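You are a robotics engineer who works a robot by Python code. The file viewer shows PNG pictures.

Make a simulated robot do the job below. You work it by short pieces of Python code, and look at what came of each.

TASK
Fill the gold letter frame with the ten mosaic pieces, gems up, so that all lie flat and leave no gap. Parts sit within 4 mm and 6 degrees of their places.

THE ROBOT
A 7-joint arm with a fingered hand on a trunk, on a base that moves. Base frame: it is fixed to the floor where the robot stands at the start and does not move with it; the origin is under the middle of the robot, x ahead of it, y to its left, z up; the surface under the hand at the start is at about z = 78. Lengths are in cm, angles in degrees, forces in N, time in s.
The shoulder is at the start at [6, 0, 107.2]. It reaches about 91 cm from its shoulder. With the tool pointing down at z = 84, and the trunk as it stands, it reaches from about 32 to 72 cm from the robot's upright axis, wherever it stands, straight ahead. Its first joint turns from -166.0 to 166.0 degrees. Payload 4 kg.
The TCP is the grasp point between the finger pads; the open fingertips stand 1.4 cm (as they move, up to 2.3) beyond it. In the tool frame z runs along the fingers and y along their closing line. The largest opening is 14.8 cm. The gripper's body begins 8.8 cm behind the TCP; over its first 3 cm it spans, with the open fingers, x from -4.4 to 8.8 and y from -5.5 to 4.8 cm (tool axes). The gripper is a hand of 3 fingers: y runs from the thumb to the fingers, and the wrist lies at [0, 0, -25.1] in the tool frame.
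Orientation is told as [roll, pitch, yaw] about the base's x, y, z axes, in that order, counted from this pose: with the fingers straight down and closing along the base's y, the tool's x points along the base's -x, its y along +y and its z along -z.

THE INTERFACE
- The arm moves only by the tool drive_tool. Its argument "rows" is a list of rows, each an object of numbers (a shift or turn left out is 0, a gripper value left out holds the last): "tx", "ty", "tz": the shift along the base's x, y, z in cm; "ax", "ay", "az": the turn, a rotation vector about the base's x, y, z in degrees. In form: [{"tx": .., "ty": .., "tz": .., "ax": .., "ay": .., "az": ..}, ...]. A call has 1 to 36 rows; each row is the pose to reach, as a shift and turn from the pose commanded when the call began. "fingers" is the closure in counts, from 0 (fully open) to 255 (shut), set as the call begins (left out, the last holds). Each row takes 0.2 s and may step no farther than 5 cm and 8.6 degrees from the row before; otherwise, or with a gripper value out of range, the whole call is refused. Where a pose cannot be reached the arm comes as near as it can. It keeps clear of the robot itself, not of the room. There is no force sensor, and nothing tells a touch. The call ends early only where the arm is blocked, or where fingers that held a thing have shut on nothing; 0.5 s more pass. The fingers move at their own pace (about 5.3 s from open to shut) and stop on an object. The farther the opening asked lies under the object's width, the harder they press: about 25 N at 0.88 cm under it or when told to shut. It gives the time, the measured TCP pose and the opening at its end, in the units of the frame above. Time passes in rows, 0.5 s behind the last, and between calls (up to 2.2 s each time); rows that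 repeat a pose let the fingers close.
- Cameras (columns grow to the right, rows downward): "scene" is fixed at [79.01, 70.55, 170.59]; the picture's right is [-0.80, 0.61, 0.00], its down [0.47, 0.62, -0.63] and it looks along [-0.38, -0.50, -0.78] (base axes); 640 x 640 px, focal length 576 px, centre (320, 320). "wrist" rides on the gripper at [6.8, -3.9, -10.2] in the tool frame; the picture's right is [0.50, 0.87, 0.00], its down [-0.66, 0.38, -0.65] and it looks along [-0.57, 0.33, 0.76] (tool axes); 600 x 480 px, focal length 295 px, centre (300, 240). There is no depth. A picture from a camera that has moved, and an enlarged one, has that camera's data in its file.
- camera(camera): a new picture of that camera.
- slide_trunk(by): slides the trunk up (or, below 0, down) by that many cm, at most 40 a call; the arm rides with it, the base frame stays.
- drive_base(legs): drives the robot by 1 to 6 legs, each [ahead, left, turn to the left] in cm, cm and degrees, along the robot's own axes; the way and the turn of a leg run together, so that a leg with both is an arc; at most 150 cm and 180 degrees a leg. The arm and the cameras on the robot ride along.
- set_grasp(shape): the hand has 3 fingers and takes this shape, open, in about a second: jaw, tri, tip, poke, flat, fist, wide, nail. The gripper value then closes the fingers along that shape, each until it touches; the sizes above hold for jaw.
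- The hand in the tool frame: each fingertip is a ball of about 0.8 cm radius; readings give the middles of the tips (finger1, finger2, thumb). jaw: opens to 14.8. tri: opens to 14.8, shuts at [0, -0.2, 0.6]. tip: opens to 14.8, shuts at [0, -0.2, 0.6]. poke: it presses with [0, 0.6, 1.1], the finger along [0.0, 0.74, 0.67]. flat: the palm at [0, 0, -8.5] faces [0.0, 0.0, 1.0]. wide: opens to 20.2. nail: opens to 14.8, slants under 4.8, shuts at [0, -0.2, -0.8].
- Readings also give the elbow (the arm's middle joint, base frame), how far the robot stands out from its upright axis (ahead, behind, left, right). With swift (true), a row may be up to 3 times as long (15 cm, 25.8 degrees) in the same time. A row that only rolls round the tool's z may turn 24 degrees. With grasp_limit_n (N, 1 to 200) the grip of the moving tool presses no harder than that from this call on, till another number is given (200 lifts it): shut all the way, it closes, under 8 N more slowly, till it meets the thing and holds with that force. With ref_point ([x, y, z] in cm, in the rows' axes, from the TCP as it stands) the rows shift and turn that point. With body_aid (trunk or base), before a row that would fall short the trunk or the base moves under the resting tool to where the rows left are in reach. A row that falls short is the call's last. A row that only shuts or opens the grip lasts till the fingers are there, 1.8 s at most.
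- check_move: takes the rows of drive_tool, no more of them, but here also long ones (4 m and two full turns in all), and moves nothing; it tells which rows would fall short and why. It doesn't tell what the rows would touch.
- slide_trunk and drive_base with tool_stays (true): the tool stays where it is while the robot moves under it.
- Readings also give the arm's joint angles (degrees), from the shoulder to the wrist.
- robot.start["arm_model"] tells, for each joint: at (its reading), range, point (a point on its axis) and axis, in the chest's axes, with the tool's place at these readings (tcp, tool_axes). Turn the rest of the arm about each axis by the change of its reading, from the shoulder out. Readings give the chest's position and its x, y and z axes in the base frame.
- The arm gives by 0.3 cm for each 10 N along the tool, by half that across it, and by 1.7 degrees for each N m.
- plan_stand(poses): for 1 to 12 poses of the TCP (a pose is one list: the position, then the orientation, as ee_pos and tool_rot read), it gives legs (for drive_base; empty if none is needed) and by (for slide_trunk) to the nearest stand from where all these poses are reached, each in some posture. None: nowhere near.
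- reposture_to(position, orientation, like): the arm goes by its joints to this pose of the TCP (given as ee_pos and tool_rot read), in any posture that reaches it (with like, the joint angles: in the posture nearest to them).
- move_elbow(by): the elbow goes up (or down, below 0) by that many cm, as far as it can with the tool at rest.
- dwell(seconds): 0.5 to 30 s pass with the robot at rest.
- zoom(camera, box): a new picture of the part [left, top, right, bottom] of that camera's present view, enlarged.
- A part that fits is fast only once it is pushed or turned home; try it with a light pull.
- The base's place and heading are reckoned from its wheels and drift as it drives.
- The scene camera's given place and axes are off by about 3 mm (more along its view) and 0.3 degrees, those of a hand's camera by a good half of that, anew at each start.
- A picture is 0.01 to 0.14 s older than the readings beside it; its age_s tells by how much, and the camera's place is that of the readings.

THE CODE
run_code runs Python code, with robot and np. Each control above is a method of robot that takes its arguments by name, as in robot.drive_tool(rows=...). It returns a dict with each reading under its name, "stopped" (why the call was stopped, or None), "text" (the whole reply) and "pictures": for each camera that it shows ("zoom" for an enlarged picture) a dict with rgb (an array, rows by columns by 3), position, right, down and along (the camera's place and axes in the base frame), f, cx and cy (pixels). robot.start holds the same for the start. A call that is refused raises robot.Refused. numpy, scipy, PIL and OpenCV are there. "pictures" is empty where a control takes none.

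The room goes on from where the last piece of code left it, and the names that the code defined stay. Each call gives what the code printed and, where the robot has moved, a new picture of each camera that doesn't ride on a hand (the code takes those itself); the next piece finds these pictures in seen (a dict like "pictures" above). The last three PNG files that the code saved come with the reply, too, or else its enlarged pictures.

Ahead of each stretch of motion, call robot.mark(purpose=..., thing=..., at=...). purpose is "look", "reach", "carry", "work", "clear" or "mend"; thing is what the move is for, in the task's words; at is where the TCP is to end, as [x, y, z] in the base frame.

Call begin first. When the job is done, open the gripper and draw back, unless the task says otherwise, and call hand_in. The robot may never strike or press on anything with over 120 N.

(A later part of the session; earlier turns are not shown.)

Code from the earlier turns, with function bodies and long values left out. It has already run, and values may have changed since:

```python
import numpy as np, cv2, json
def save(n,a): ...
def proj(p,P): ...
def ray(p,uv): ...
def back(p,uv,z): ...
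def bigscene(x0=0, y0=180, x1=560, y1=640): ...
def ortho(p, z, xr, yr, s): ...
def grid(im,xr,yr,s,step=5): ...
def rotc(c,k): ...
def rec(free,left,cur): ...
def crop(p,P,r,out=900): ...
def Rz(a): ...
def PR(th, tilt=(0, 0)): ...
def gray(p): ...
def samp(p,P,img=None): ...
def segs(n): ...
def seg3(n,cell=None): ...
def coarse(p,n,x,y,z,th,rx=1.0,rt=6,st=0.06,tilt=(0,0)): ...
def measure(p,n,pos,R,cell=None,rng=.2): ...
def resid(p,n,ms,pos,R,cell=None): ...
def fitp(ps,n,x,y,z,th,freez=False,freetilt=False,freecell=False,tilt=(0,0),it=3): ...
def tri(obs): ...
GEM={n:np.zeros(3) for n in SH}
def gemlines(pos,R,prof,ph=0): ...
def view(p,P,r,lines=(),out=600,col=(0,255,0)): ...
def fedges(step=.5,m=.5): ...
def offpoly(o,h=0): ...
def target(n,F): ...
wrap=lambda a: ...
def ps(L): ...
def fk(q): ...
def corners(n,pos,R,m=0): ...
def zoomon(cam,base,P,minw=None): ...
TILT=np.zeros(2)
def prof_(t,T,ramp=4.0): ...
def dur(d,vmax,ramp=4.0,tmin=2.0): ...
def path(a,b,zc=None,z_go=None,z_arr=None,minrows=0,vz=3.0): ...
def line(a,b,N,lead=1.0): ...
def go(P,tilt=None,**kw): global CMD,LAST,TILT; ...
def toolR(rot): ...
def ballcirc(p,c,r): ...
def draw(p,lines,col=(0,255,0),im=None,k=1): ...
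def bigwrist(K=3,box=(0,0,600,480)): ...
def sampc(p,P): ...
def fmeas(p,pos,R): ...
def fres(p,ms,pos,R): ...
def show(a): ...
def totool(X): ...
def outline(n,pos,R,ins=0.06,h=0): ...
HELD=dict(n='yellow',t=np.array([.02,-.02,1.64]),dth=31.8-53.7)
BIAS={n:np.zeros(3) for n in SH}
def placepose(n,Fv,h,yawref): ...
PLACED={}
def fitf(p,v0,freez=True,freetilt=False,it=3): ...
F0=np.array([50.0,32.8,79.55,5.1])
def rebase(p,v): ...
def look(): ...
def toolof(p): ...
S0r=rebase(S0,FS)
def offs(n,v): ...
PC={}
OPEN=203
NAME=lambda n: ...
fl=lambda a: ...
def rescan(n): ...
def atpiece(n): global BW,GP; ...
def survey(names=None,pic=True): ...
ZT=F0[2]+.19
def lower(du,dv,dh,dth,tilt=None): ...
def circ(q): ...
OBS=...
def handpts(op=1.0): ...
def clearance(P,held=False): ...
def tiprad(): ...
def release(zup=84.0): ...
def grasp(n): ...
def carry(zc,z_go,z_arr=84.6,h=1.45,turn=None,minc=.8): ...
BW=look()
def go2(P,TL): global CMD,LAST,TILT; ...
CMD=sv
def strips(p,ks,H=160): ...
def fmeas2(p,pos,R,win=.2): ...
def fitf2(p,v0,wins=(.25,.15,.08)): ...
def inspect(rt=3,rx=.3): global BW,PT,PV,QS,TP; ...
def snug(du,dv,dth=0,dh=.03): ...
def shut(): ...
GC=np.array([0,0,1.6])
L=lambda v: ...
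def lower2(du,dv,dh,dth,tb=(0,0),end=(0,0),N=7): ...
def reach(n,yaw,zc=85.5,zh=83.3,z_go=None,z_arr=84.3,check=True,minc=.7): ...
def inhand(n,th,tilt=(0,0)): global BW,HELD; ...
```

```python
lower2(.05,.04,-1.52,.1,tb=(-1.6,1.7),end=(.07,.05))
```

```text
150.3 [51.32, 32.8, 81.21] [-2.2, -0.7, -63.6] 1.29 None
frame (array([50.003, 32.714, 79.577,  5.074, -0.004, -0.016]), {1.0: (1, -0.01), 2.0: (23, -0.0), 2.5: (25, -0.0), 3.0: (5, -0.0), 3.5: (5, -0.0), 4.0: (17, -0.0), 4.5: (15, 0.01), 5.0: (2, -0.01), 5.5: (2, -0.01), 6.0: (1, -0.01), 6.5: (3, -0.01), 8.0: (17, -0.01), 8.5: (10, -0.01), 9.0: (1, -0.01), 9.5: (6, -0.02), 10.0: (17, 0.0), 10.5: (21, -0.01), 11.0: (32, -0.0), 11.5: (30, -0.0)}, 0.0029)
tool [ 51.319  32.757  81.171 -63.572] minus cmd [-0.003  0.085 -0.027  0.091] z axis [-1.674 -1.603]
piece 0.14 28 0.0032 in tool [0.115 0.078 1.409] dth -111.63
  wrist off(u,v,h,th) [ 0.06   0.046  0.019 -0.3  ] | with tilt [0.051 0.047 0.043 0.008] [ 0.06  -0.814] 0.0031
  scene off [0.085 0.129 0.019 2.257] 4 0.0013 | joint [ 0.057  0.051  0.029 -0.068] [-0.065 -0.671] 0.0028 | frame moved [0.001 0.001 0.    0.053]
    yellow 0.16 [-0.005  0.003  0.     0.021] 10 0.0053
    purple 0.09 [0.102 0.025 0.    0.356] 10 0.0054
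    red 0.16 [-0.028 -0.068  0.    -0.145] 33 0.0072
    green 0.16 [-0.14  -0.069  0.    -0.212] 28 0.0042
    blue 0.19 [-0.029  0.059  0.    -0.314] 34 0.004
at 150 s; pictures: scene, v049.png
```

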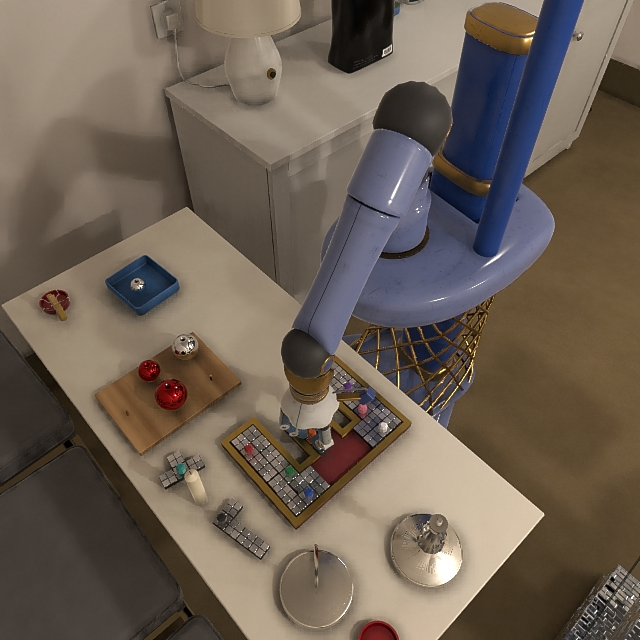

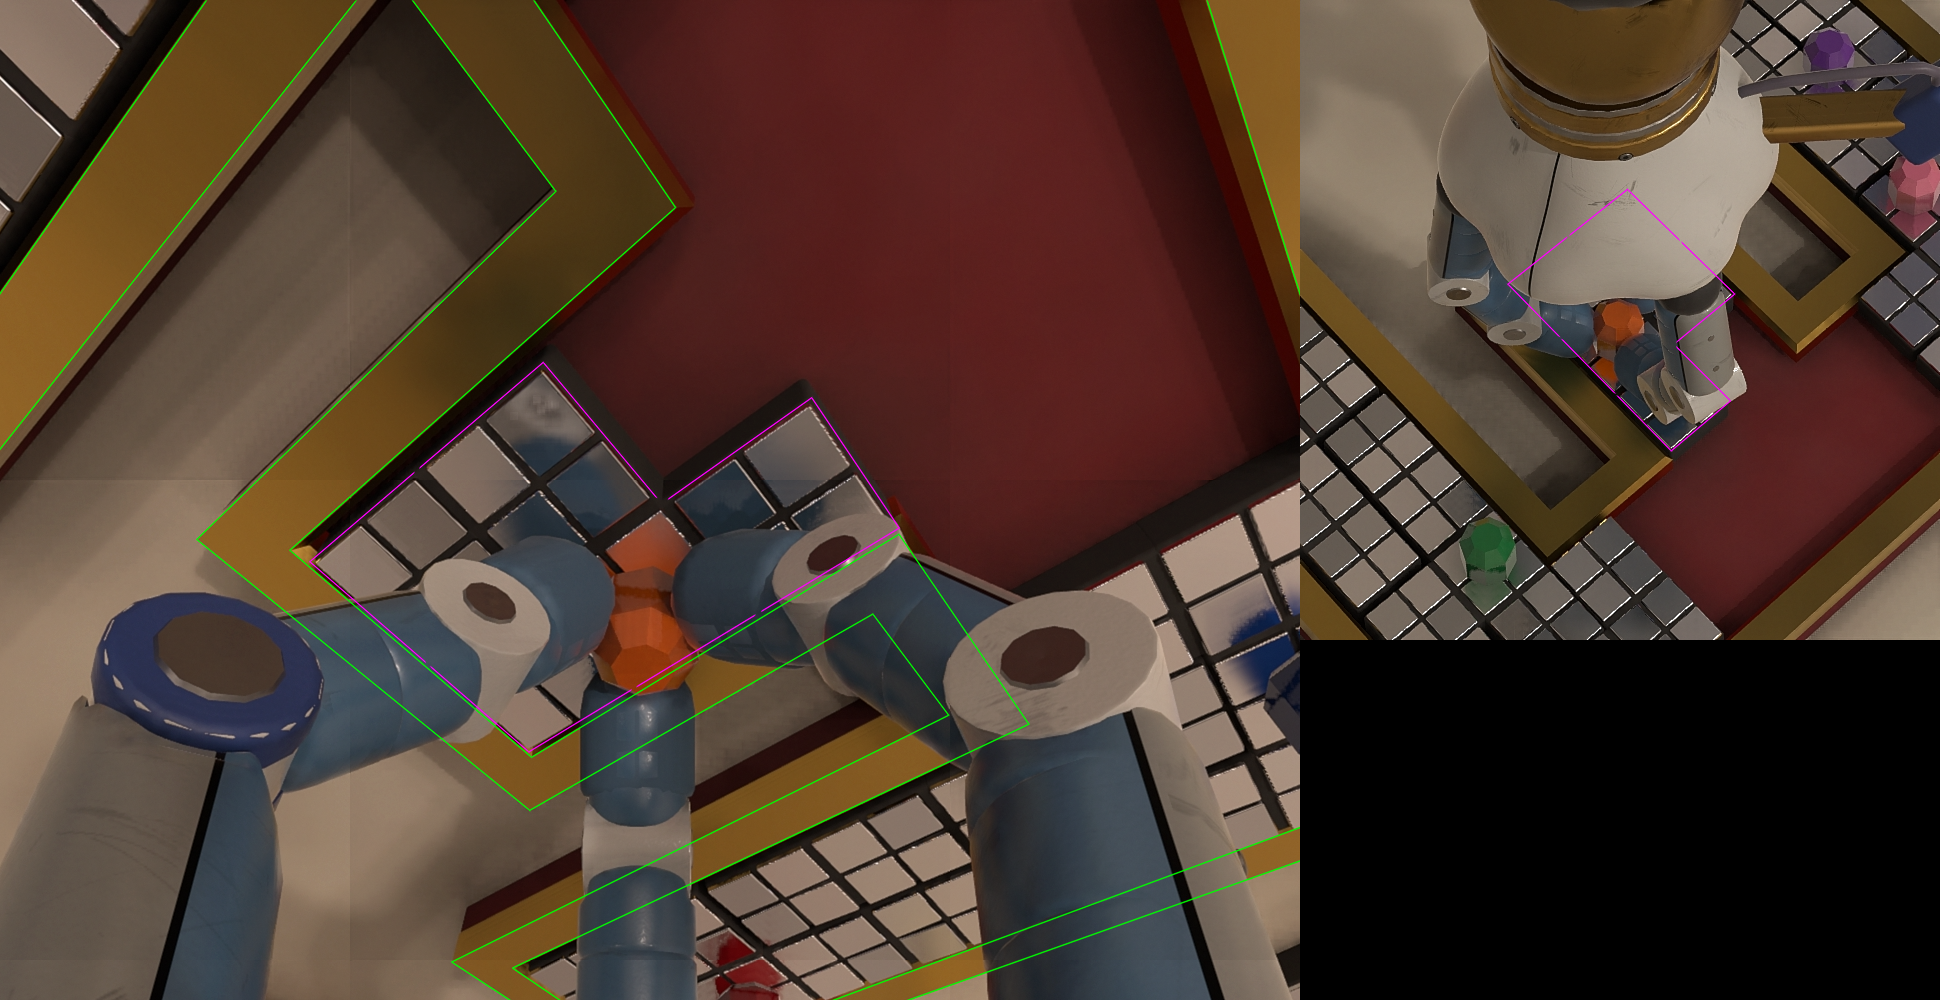

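```python
def bent(P,a,b,bump):
    d=np.array(b[:2])-a[:2];s=np.clip((P[:,:2]-a[:2])@d/(d@d),0,1);P=P.copy();P[:,:2]+=np.outer(np.sin(np.pi*s),bump);return P
def okrows(P):
    ck=robot.check_move(rows=[dict(tx=float(q[0]-CMD[0]),ty=float(q[1]-CMD[1]),tz=float(q[2]-CMD[2]),az=float(q[3]-CMD[3])) for q in P])['text'];assert ck.startswith('every row'),ck
def reach(n,yaw,zc=85.5,zh=83.3,z_go=None,z_arr=84.3,check=True,minc=.7,bump=(0,0)):
    if check: rescan(n)
    v=PC[n];g=v[:3]+PR(v[3])@GEM[n];yaw=v[3]+7.5*round((yaw-v[3])/7.5);E=[g[0],g[1],zh,yaw]
    P=bent(path(CMD,E,zc=zc,z_go=z_go,z_arr=z_arr),CMD,E,bump);P2=np.vstack([P,[g[0],g[1],80.55,yaw]]);c=clearance(P2);print('yaw',yaw,'clearance',c);assert min([9,*c.values()])>=minc
    okrows(P2)
    robot.mark(purpose='reach',thing=NAME(n),at=fl(g+GC))
    go(P,tilt=(0,0));atpiece(n)
release()
E=[*PC['teal'][:2],83.3,3]
cs={b:clearance(bent(path(CMD,E,zc=85.8,z_arr=84.5),CMD,E,(0,b))) for b in(0,-2,-3,-4,-5)};print(cs)
bb=max(cs,key=lambda b:min([2.0,*cs[b].values()])+b*.01)
reach('teal',3,zc=85.8,z_arr=84.5,bump=(0,bb),minc=1.2)
survey(pic=False)
```

```text
t 151.6 rows 1 cmd [ 51.321  32.672  81.198 -63.663] ee [51.36, 32.72, 81.32] [-2.2, -0.6, -63.7] w 3.41 tips [[2.4, 1.46, 0.52], [-2.18, 1.25, 0.6], [-0.03, -2.26, 0.65]] stopped None
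t 152.7 rows 4 cmd [ 51.321  32.672  84.    -63.663] ee [51.42, 32.78, 83.91] [-2.2, -0.5, -63.7] w 3.05 tips [[1.99, 1.22, 0.54], [-2.06, 1.2, 0.62], [-0.03, -2.26, 0.65]] stopped None
{0: {'candle': 0.7, 'wick': 1.3}, -2: {'candle': 2.0, 'wick': 2.7}, -3: {'candle': 2.5}, -4: {'candle': 2.8}, -5: {}}
rescan teal [ 0.31 72.43 24.41 -4.54]
yaw 2.9646632121231242 clearance {'candle': 2.0, 'wick': 2.7}
t 156.0 rows 15 cmd [72.423 24.404 83.3    2.965] ee [72.37, 24.42, 83.28] [-0.1, -0.1, 3.0] w 3.06 tips [[1.99, 1.22, 0.54], [-2.06, 1.2, 0.62], [-0.03, -2.26, 0.65]] stopped None
seen 0.31 [72.449 24.445 79.    -4.51 ] (36, 0.007067099405340116) free z [72.414 24.427 79.081 -4.514] (36, 0.0034722410473819743) scene [72.423 24.404 79.    -4.535]
   yellow 0.28 [ 0.008 -0.002  0.     0.174] 25 0.0029 tilt [-0.003 -0.103]
   purple 0.3 [0.101 0.01  0.    0.168] 36 0.0048 tilt [0.132 0.342]
   red 0.35 [-0.017 -0.052  0.    -0.208] 66 0.0041 tilt [-0.19  -0.151]
   pink 0.34 [ 0.062 -0.04   0.    -0.081] 49 0.0021 tilt [ 0.033 -0.017]
   white 0.3 [0.042 0.006 0.    0.427] 37 0.0032 tilt [-0.151 -0.084]
   green 0.34 [-0.136 -0.039  0.    -0.333] 51 0.004 tilt [-0.15   0.117]
   blue 0.34 [-0.042  0.082  0.    -0.312] 51 0.0034 tilt [0.085 0.17 ]
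   orange 0.27 [ 0.066  0.051  0.    -0.26 ] 54 0.0054 tilt [-0.212 -0.48 ]
   frame moved [ 0.001 -0.003  0.     0.006]
at 156 s; pictures: scene, v050.png
```

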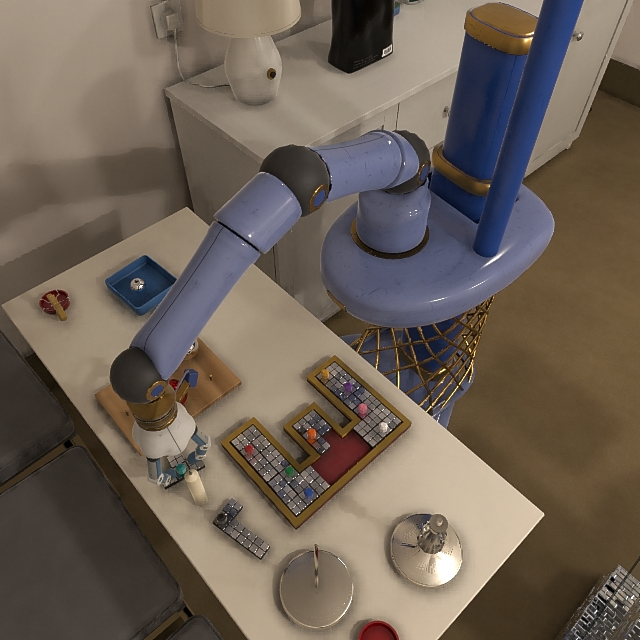

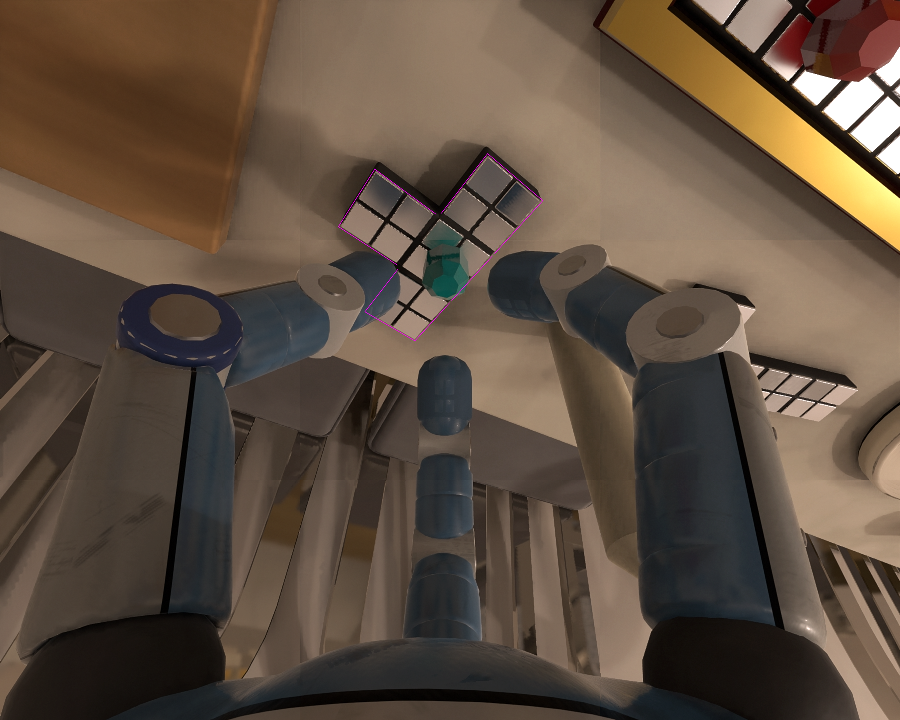

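```python
def setgems():
    for m in PLACED:
        t=target(m,F0);g=np.r_[t[:2],0]+PR(t[2])@GEM[m];OBS['gem_'+m]=(g[0],g[1],.8,81.5)
def carry(zc,z_go,z_arr=84.6,h=1.5,turn=None,minc=1.0,bumps=((0,0),)):
    setgems();n=HELD['n'];d=wrap(target(n,F0)[2]-HELD['dth']-CMD[3]) if turn is None else turn
    Hv=placepose(n,F0,h,CMD[3]+d);Hv[2]+=ZT-F0[2]-.05
    P0=path(CMD,Hv,zc=zc,z_go=z_go,z_arr=z_arr);best=None
    for b in bumps:
        P=bent(P0,CMD,Hv,b);c=clearance(P,True);s=min([1.8]+[x for k,x in c.items() if not k.startswith('gem_')])-.01*np.hypot(*b)
        if best is None or s>best[0]: best=(s,b,P,c)
    s,b,P,c=best;print('bump',b,'clearance',c);assert s>=minc and min([9,*c.values()])>.3;okrows(P)
    robot.mark(purpose='carry',thing=NAME(n),at=fl(Hv-[0,0,h,0]))
    go(P);inspect()
BIAS['teal']=np.array([-.02,.0,0])
grasp('teal')
carry(85.8,82.5,z_arr=84.8,bumps=[(0,-b) for b in(0,2,3,4,5)])
```

```text
t 157.4 rows 5 cmd [72.467 24.411 80.7    2.965] ee [72.3, 24.52, 80.71] [-0.1, -0.1, 3.0] w 3.06 tips [[1.99, 1.22, 0.54], [-2.06, 1.2, 0.62], [-0.03, -2.26, 0.65]] stopped None
t 159.4 rows 4 cmd [72.467 24.411 80.7    2.965] ee [72.3, 24.52, 80.71] [-0.1, -0.1, 3.0] w 1.19 tips [[1.05, 0.76, 0.56], [-1.26, 0.7, 0.53], [0.01, -1.4, 0.61]] stopped None
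{'n': 'teal', 't': array([-0.106, -0.023,  1.554]), 'dth': np.float64(-8.592248883253234)} 0.21 [ 0.53  -0.664] (29, 0.004176212112569466)
bump (0, -5) clearance {'candle': 1.6, 'wick': 2.3, 'gem_red': 1.7, 'gem_green': 2.8, 'gem_orange': 1.0}
t 163.2 rows 16 cmd [48.2   37.686 82.794 13.692] ee [48.3, 37.86, 82.83] [0.0, -0.1, 13.8] w 1.2 tips [[1.05, 0.76, 0.56], [-1.13, 0.78, 0.52], [0.04, -1.3, 0.57]] stopped None
frame (array([49.947, 32.782, 79.674,  5.101, -0.099,  0.04 ]), {0.0: (1, 0.01), 2.0: (6, -0.01), 2.5: (6, -0.01), 3.0: (11, -0.0), 3.5: (6, -0.0), 4.0: (14, -0.0), 4.5: (14, -0.01), 5.0: (11, -0.0), 5.5: (11, -0.0), 6.0: (8, -0.01), 6.5: (10, -0.0), 8.0: (13, -0.01), 8.5: (13, -0.0), 10.0: (17, 0.04), 10.5: (17, -0.01), 11.0: (36, -0.0), 11.5: (37, 0.0)}, 0.0033)
tool [48.252 37.699 82.677 13.8  ] minus cmd [ 0.052  0.013 -0.117  0.108] z axis [0.138 0.124]
piece 0.21 28 0.0065 in tool [-0.08  -0.001  1.532] dth -7.64
  wrist off(u,v,h,th) [-0.049  0.027  1.405  1.062] | with tilt [-0.057  0.063  1.387  0.583] [ 0.777 -1.362] 0.0042
  scene off [-0.102  0.1    1.405  0.145] 11 0.0036 | joint [-0.076  0.092  1.331  0.595] [ 0.862 -1.534] 0.0066 | frame moved [0.004 0.    0.    0.008]
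    pink 0.17 [ 0.088 -0.047  0.    -0.08 ] 23 0.0043
    white 0.26 [0.068 0.    0.    0.432] 28 0.003
    green 0.14 [-0.123 -0.066  0.    -0.385] 26 0.0047
    blue 0.3 [-0.021  0.067  0.    -0.326] 44 0.0045
    orange 0.32 [ 0.084  0.043  0.    -0.247] 50 0.0019
at 163 s; pictures: scene, v051.png
```

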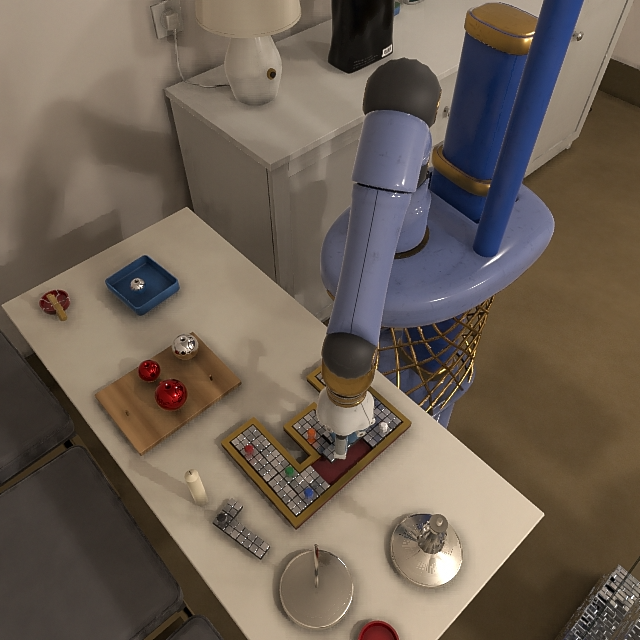

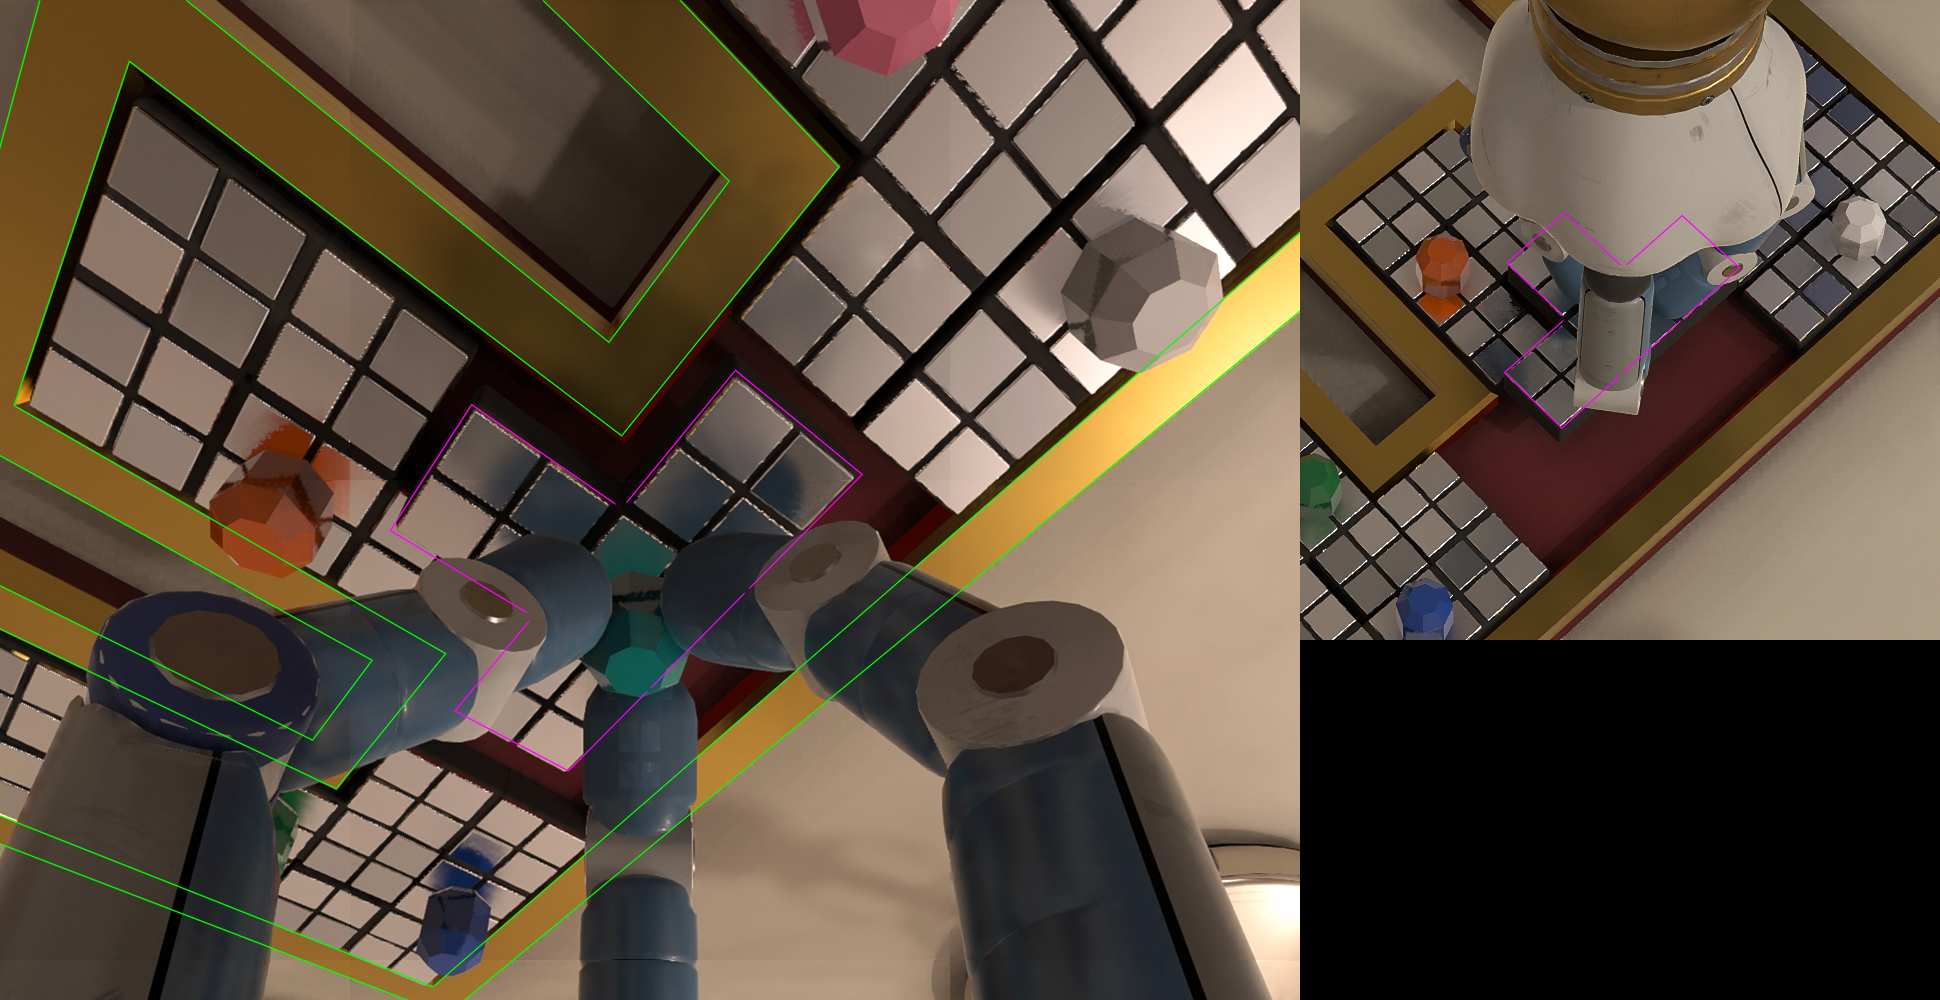

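```python
lower2(.075,-.08,-1.43,-.55,end=(.08,-.07))
```

```text
164.8 [47.98, 37.64, 81.53] [-0.1, -0.2, 13.3] 1.2 None
frame (array([50.028, 32.76 , 79.545,  5.108, -0.204, -0.008]), {0.0: (1, 0.01), 2.0: (7, -0.01), 2.5: (7, -0.01), 3.0: (11, -0.0), 3.5: (7, -0.0), 4.0: (17, -0.0), 4.5: (14, -0.01), 5.0: (11, 0.0), 5.5: (11, -0.0), 6.0: (6, -0.01), 6.5: (6, -0.01), 7.0: (5, -0.01), 7.5: (1, -0.0), 8.0: (12, -0.01), 8.5: (11, -0.0), 10.0: (15, 0.02), 10.5: (17, -0.01), 11.0: (28, -0.0), 11.5: (30, -0.0)}, 0.0031)
tool [48.038 37.553 81.386 13.293] minus cmd [-0.026  0.034  0.022  0.15 ] z axis [0.211 0.153]
piece 0.21 28 0.0079 in tool [-0.107 -0.005  1.527] dth -7.13
  wrist off(u,v,h,th) [ 0.077 -0.169  0.12   1.063] | with tilt [ 0.073 -0.139  0.11   0.555] [ 0.46  -1.517] 0.0042
  scene off [ 0.04  -0.131  0.12   0.089] 11 0.0023 | joint [ 0.061 -0.126  0.081  0.636] [ 0.589 -1.49 ] 0.0056 | frame moved [0.007 0.002 0.    0.015]
    pink 0.18 [ 0.089 -0.046  0.    -0.077] 24 0.0028
    white 0.28 [0.069 0.002 0.    0.398] 29 0.0031
    green 0.14 [-0.121 -0.069  0.    -0.401] 25 0.0048
    blue 0.29 [-0.017  0.067  0.    -0.331] 46 0.0052
    orange 0.29 [ 0.084  0.042  0.    -0.247] 45 0.0025
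at 165 s; pictures: scene, v052.png
```

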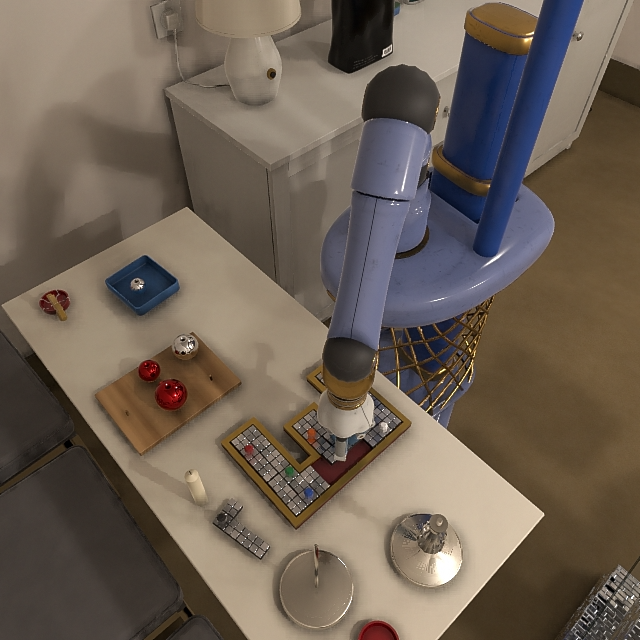

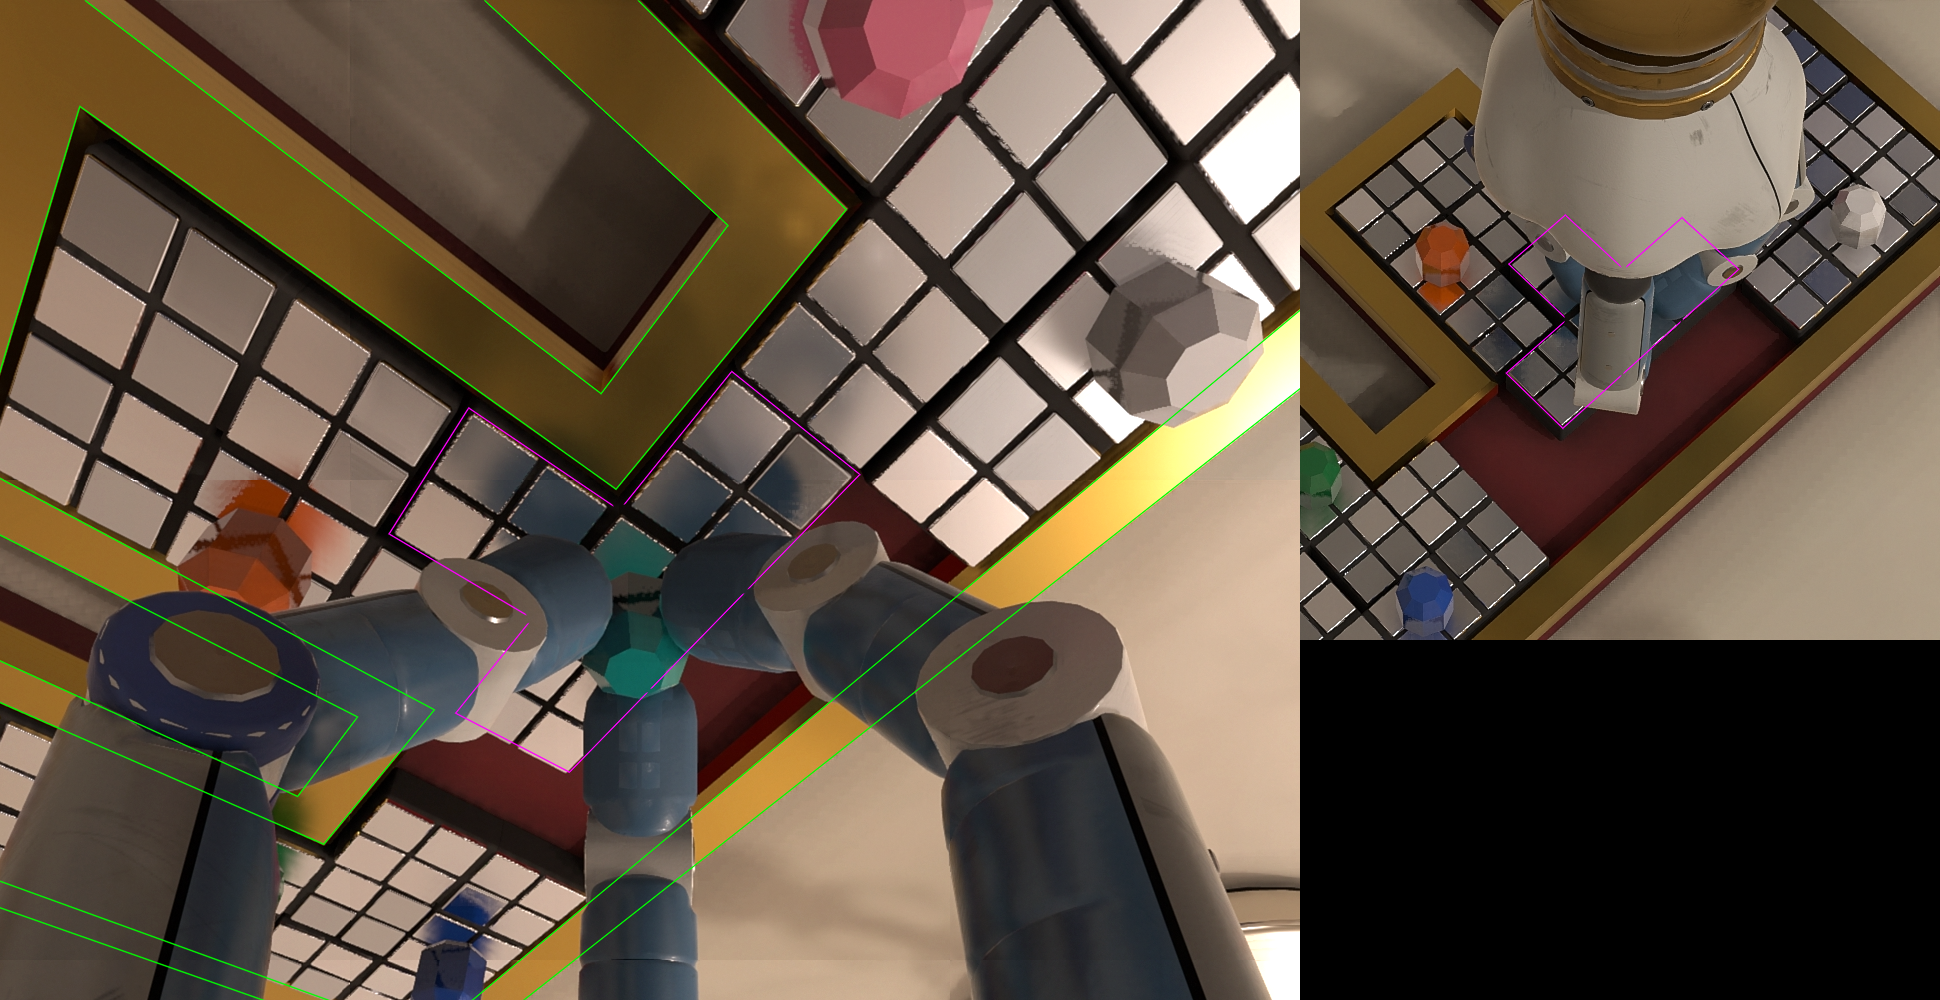

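```python
def release(zup=84.0,dz=0):
    n=HELD['n'];U=CMD.copy();U[2]=zup
    robot.mark(purpose='clear',thing=NAME(n),at=fl(U))
    go(np.array([CMD+[0,0,dz,0]]),fingers=OPEN)
    for _ in range(3):
        if tiprad().min()>1.95: break
        go(np.array([CMD]*2))
    assert tiprad().min()>1.95
    go(line(CMD,U,4));PLACED[n]=1
release(dz=-.12);setgems()
E=[*PC['black'][:2],83.3,-49.6]
cs={b:clearance(bent(path(CMD,E,zc=85.8,z_arr=84.5),CMD,E,(0,b))) for b in(0,1,2,3,4)};print(cs)
bb=max(cs,key=lambda b:min([2.0]+[x for k,x in cs[b].items() if not k.startswith('gem')])-b*.01)
reach('black',-49.6,zc=85.8,z_arr=84.5,bump=(0,bb),minc=.6)
survey()
q2=zoomon('scene',S0r,np.array([[71.5,33,85]]));show(q2['rgb'])
```

```text
t 165.4 rows 1 cmd [48.064 37.519 81.244 13.142] ee [48.08, 37.6, 81.46] [-0.1, -0.1, 13.2] w 1.47 tips [[1.15, 0.69, 0.6], [-1.47, 0.76, 0.62], [0.03, -1.59, 0.6]] stopped None
t 166.2 rows 2 cmd [48.064 37.519 81.244 13.142] ee [48.08, 37.6, 81.41] [0.0, -0.1, 13.1] w 3.04 tips [[2.0, 1.2, 0.63], [-1.94, 1.09, 0.56], [-0.02, -2.28, 0.57]] stopped None
t 167.4 rows 4 cmd [48.064 37.519 84.    13.142] ee [47.94, 37.59, 84.01] [0.0, -0.2, 13.3] w 3.04 tips [[1.96, 1.13, 0.63], [-1.94, 1.09, 0.56], [-0.02, -2.28, 0.57]] stopped None
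{0: {'candle': 1.9, 'wick': 2.8, 'gem_green': 2.9, 'gem_orange': 2.4, 'gem_teal': 1.4}, 1: {'candle': 2.1, 'gem_green': 2.8, 'gem_blue': 2.9, 'gem_orange': 2.4, 'gem_teal': 1.4}, 2: {'candle': 2.2, 'gem_green': 2.8, 'gem_blue': 2.8, 'gem_orange': 2.4, 'gem_teal': 1.4}, 3: {'candle': 2.2, 'gem_green': 2.8, 'gem_blue': 2.8, 'gem_orange': 2.4, 'gem_teal': 1.4}, 4: {'candle': 2.2, 'gem_blue': 2.8, 'gem_orange': 2.4, 'gem_teal': 1.4}}
rescan black [ 0.33 71.35 35.75 17.89]
yaw -49.61474983501697 clearance {'candle': 1.6, 'wick': 1.8, 'gem_green': 2.8, 'gem_blue': 2.9, 'gem_orange': 2.4, 'gem_teal': 1.4}
t 170.7 rows 14 cmd [ 71.345  35.749  83.3   -49.615] ee [71.23, 35.77, 83.3] [0.3, 0.3, -49.6] w 3.05 tips [[1.96, 1.13, 0.63], [-1.94, 1.09, 0.56], [-0.02, -2.28, 0.57]] stopped None
seen 0.32 [71.311 35.73  79.    17.764] (48, 0.010151788935937045) free z [71.274 35.727 79.103 17.811] (48, 0.0036311985237893474) scene [71.345 35.749 79.    17.885]
   yellow 0.29 [ 0.008 -0.003  0.     0.17 ] 25 0.0035 tilt [ 0.062 -0.026]
   purple 0.29 [0.103 0.012 0.    0.119] 36 0.0036 tilt [-0.019  0.216]
   red 0.26 [-0.015 -0.052  0.    -0.175] 51 0.0044 tilt [-0.158 -0.34 ]
   pink 0.34 [ 0.061 -0.038  0.    -0.038] 49 0.0037 tilt [-0.024 -0.236]
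   white 0.3 [0.041 0.004 0.    0.465] 37 0.0032 tilt [-0.015 -0.202]
   green 0.26 [-0.136 -0.04   0.    -0.32 ] 42 0.0045 tilt [-0.14   0.004]
   blue 0.31 [-0.041  0.081  0.    -0.3  ] 51 0.0039 tilt [0.055 0.088]
   orange 0.34 [ 0.066  0.053  0.    -0.28 ] 54 0.0049 tilt [-0.26  -0.387]
   teal 0.28 [ 0.035 -0.107  0.     0.46 ] 35 0.005 tilt [-0.023  0.224]
   frame moved [ 0.004 -0.002  0.     0.01 ]
at 171 s; pictures: scene, v053.png, v054.png, v055.png
```

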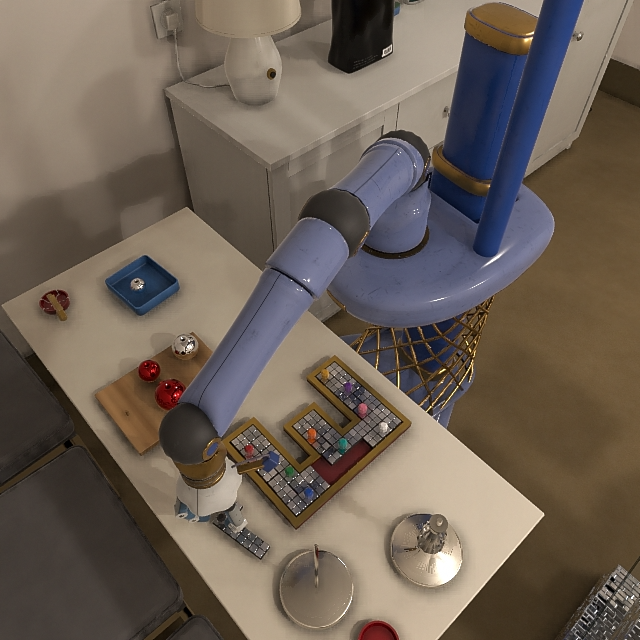

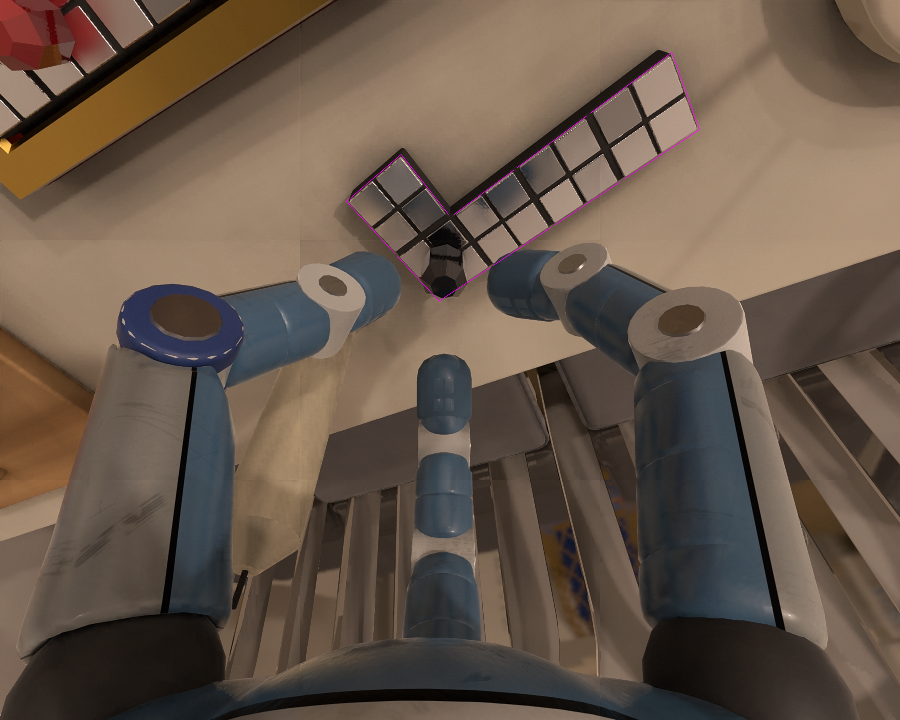

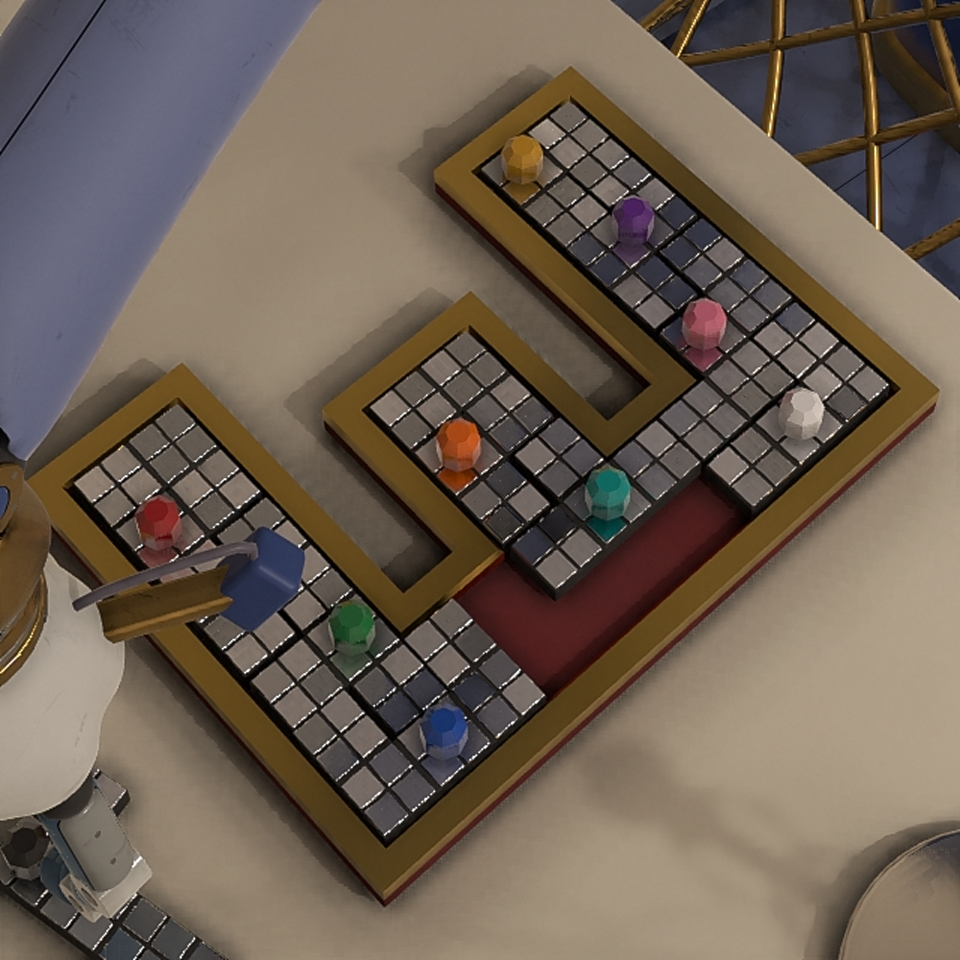

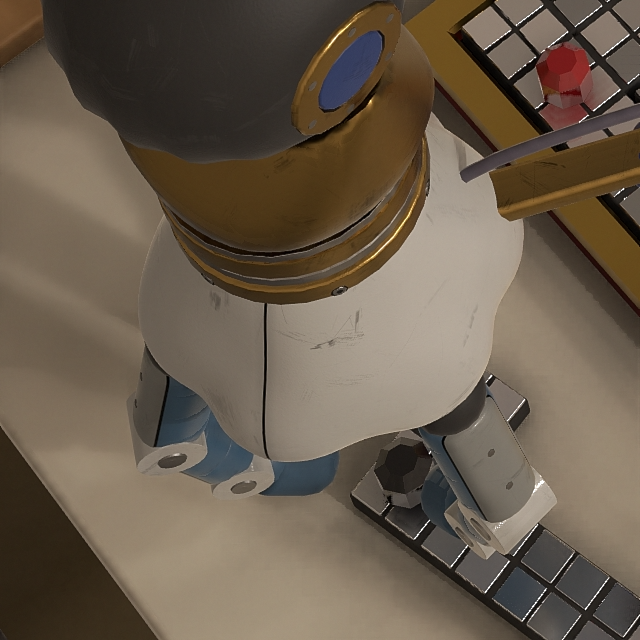

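```python
GF=22;GC=np.array([0,0,1.5]);BIAS['black']=np.array([.0,.02,0])
OBS['candle']=(72.3,30.65,1.1,89.0);OBS['wick']=(72.3,30.65,.2,89.9)
grasp('black')
carry(86.5,84.0,z_arr=85.2,h=1.9,bumps=[(0,b) for b in(0,1,2,3)])
```

```text
t 171.8 rows 5 cmd [ 71.389  35.706  80.603 -49.615] ee [71.33, 35.67, 80.63] [0.3, 0.3, -49.6] w 3.05 tips [[1.96, 1.13, 0.63], [-1.94, 1.09, 0.56], [-0.02, -2.28, 0.57]] stopped None
t 173.8 rows 4 cmd [ 71.389  35.706  80.603 -49.615] ee [71.33, 35.67, 80.64] [0.3, 0.3, -49.6] w 1.17 tips [[1.15, 0.76, 0.57], [-1.14, 0.71, 0.55], [-0.06, -1.16, 0.48]] stopped None
{'n': 'black', 't': array([0.034, 0.114, 1.521]), 'dth': np.float64(68.05502944959483)} 0.26 [-0.268 -0.929] (41, 0.0027671921370435726)
bump (0, 0) clearance {'candle': 1.7, 'wick': 1.9, 'gem_green': 2.5, 'gem_blue': 2.5, 'gem_teal': 1.0}
t 178.0 rows 19 cmd [53.17  40.52  83.161 27.045] ee [53.11, 40.6, 83.25] [0.2, 0.2, 26.7] w 1.2 tips [[1.36, 0.69, 0.44], [-1.14, 0.71, 0.55], [-0.06, -1.16, 0.48]] stopped None
frame (array([50.04 , 32.81 , 79.664,  4.98 , -0.07 ,  0.073]), {6.0: (10, -0.01), 6.5: (10, -0.0), 7.0: (11, -0.01), 7.5: (7, 0.0), 8.0: (20, -0.01), 8.5: (9, -0.0), 10.0: (7, 0.0), 10.5: (15, -0.0), 11.0: (19, -0.0), 11.5: (24, -0.0)}, 0.0039)
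tool [53.11  40.512 83.06  26.822] minus cmd [-0.06  -0.008 -0.101 -0.223] z axis [-0.195  0.159]
piece 0.25 43 0.0076 in tool [0.004 0.135 1.683] dth 69.92
  wrist off(u,v,h,th) [-0.034 -0.026  1.637  1.643] | with tilt [-0.002 -0.04   1.811  1.019] [ 1.948 -2.052] 0.003
  scene off [ 0.281 -0.084  1.637 -1.23 ] 7 0.0054 | joint [ 0.005 -0.044  1.852  1.07 ] [ 2.827 -2.131] 0.0049 | frame moved [0.006 0.003 0.    0.004]
    white 0.1 [0.058 0.017 0.    0.2  ] 10 0.0021
    green 0.27 [-0.121 -0.051  0.    -0.454] 40 0.0031
    orange 0.08 [ 0.083  0.045  0.    -0.393] 12 0.0021
    teal 0.29 [ 0.06  -0.101  0.     0.435] 31 0.0021
at 178 s; pictures: scene, v056.png
```

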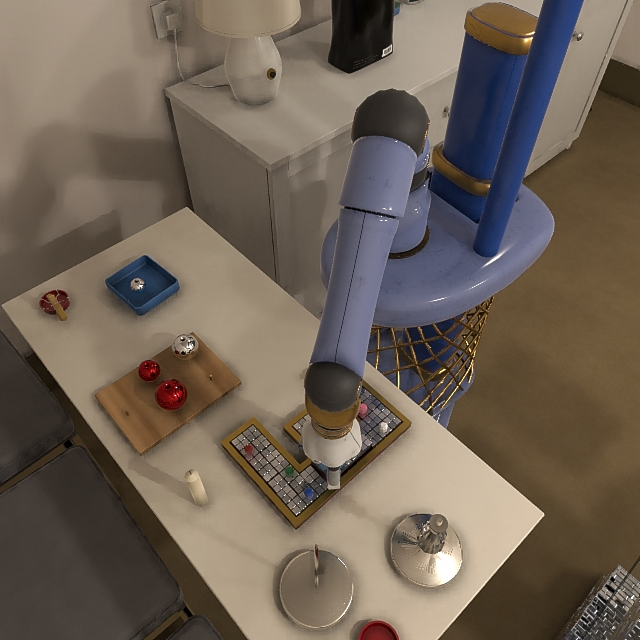

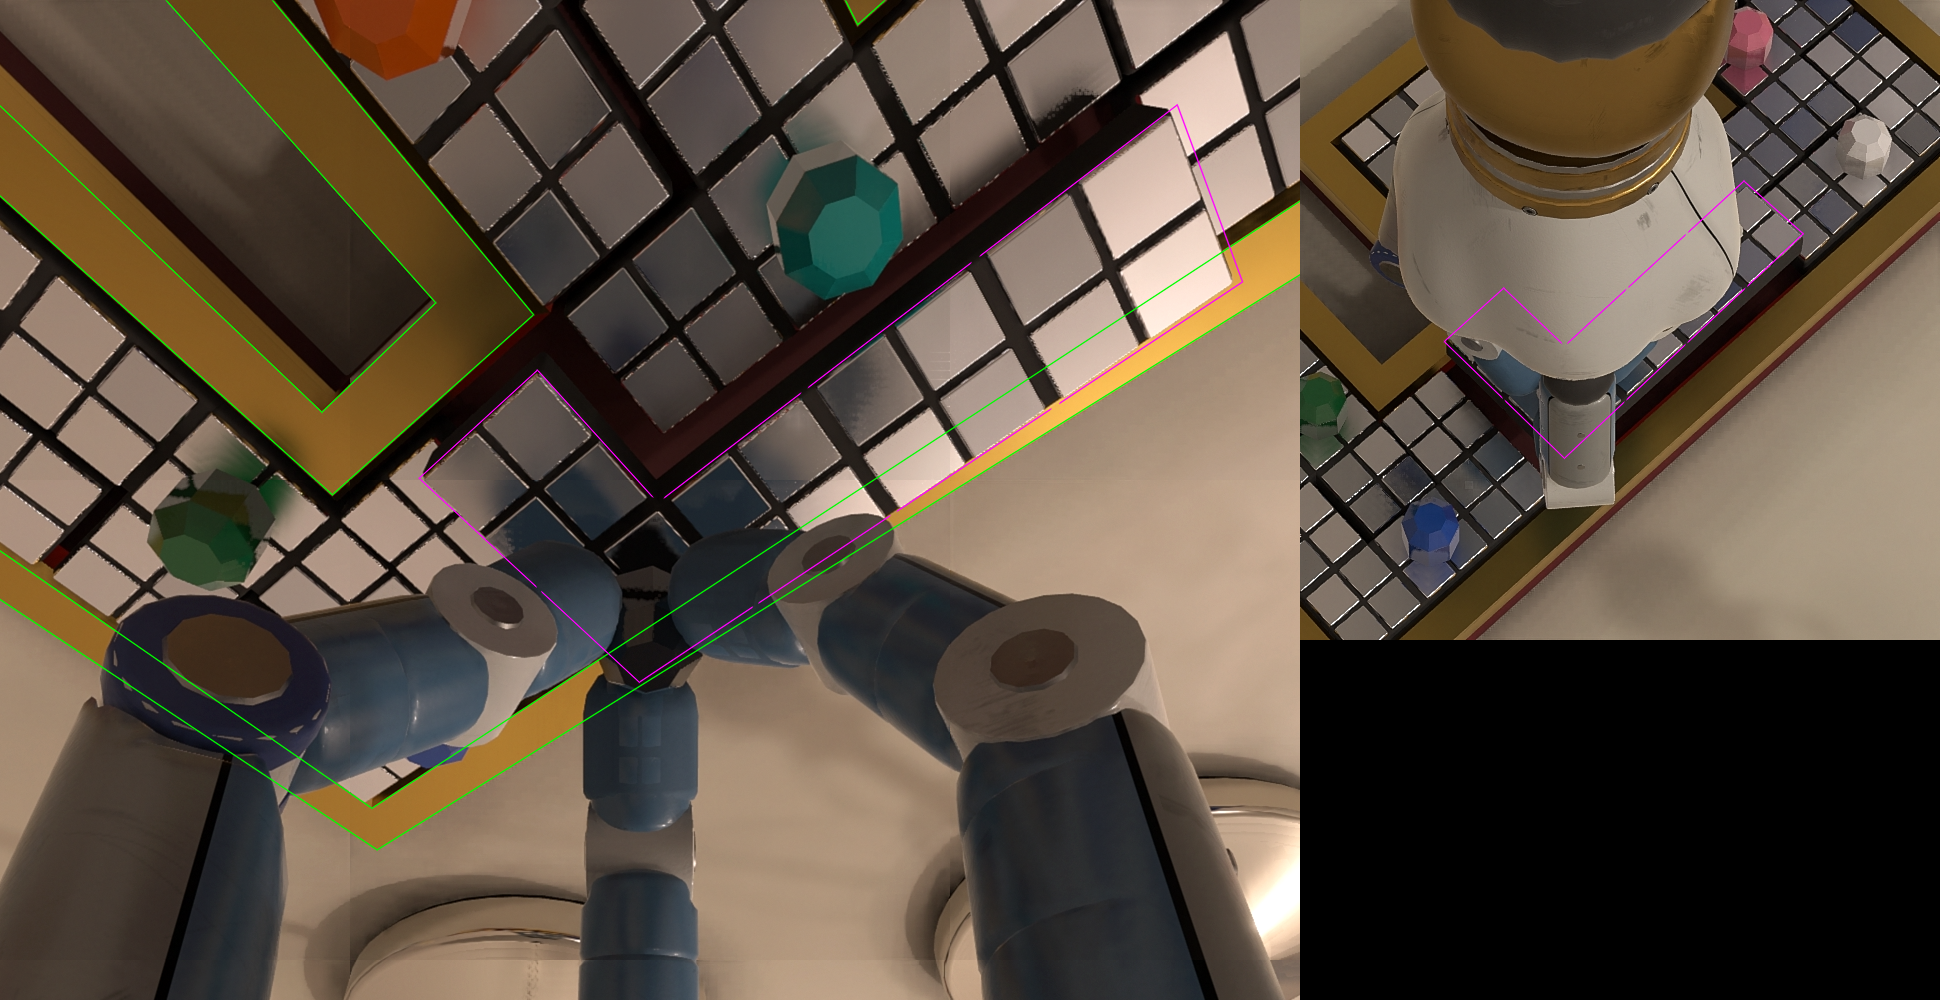

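```python
t=np.arange(1,4.);s=prof_(t,3,99)
P=CMD+np.outer(s,np.r_[PR(F0[3])@[-.05,.14,-.55],-.9]);tl=(Rz(-CMD[3])@[-2.1,2.05,0])[:2]
go2(P,TILT+np.outer(s,tl));HELD['dth']=69.3;inspect()
```

```text
179.0 [53.31, 40.68, 82.64] [-1.0, 2.7, 26.1] 1.2 None
frame (array([49.963, 32.837, 79.684,  4.983, -0.145,  0.223]), {6.0: (10, -0.01), 6.5: (10, -0.01), 7.0: (11, -0.01), 7.5: (7, 0.03), 8.0: (20, -0.01), 8.5: (12, -0.0), 10.0: (16, -0.0), 10.5: (17, -0.0), 11.0: (21, -0.0), 11.5: (35, 0.0)}, 0.0035)
tool [53.316 40.545 82.509 26.22 ] minus cmd [ 0.01  -0.038 -0.101  0.075] z axis [-1.756 -1.944]
piece 0.28 43 0.0044 in tool [0.02  0.122 1.544] dth 69.55
  wrist off(u,v,h,th) [0.023 0.126 1.225 0.67 ] | with tilt [0.034 0.123 1.257 0.475] [-0.218 -0.504] 0.0038
  scene off [-0.104  0.088  1.225  1.566] 9 0.0053 | joint [0.026 0.125 1.231 0.644] [-0.17  -0.066] 0.0054 | frame moved [0.007 0.002 0.    0.002]
    white 0.09 [0.053 0.026 0.    0.162] 10 0.0026
    green 0.23 [-0.128 -0.053  0.    -0.405] 37 0.0024
    blue 0.06 [-0.023  0.075  0.    -0.278] 12 0.0033
    orange 0.08 [ 0.075  0.052  0.    -0.255] 12 0.0034
    teal 0.29 [ 0.053 -0.099  0.     0.415] 31 0.0033
at 179 s; pictures: scene, v057.png
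```

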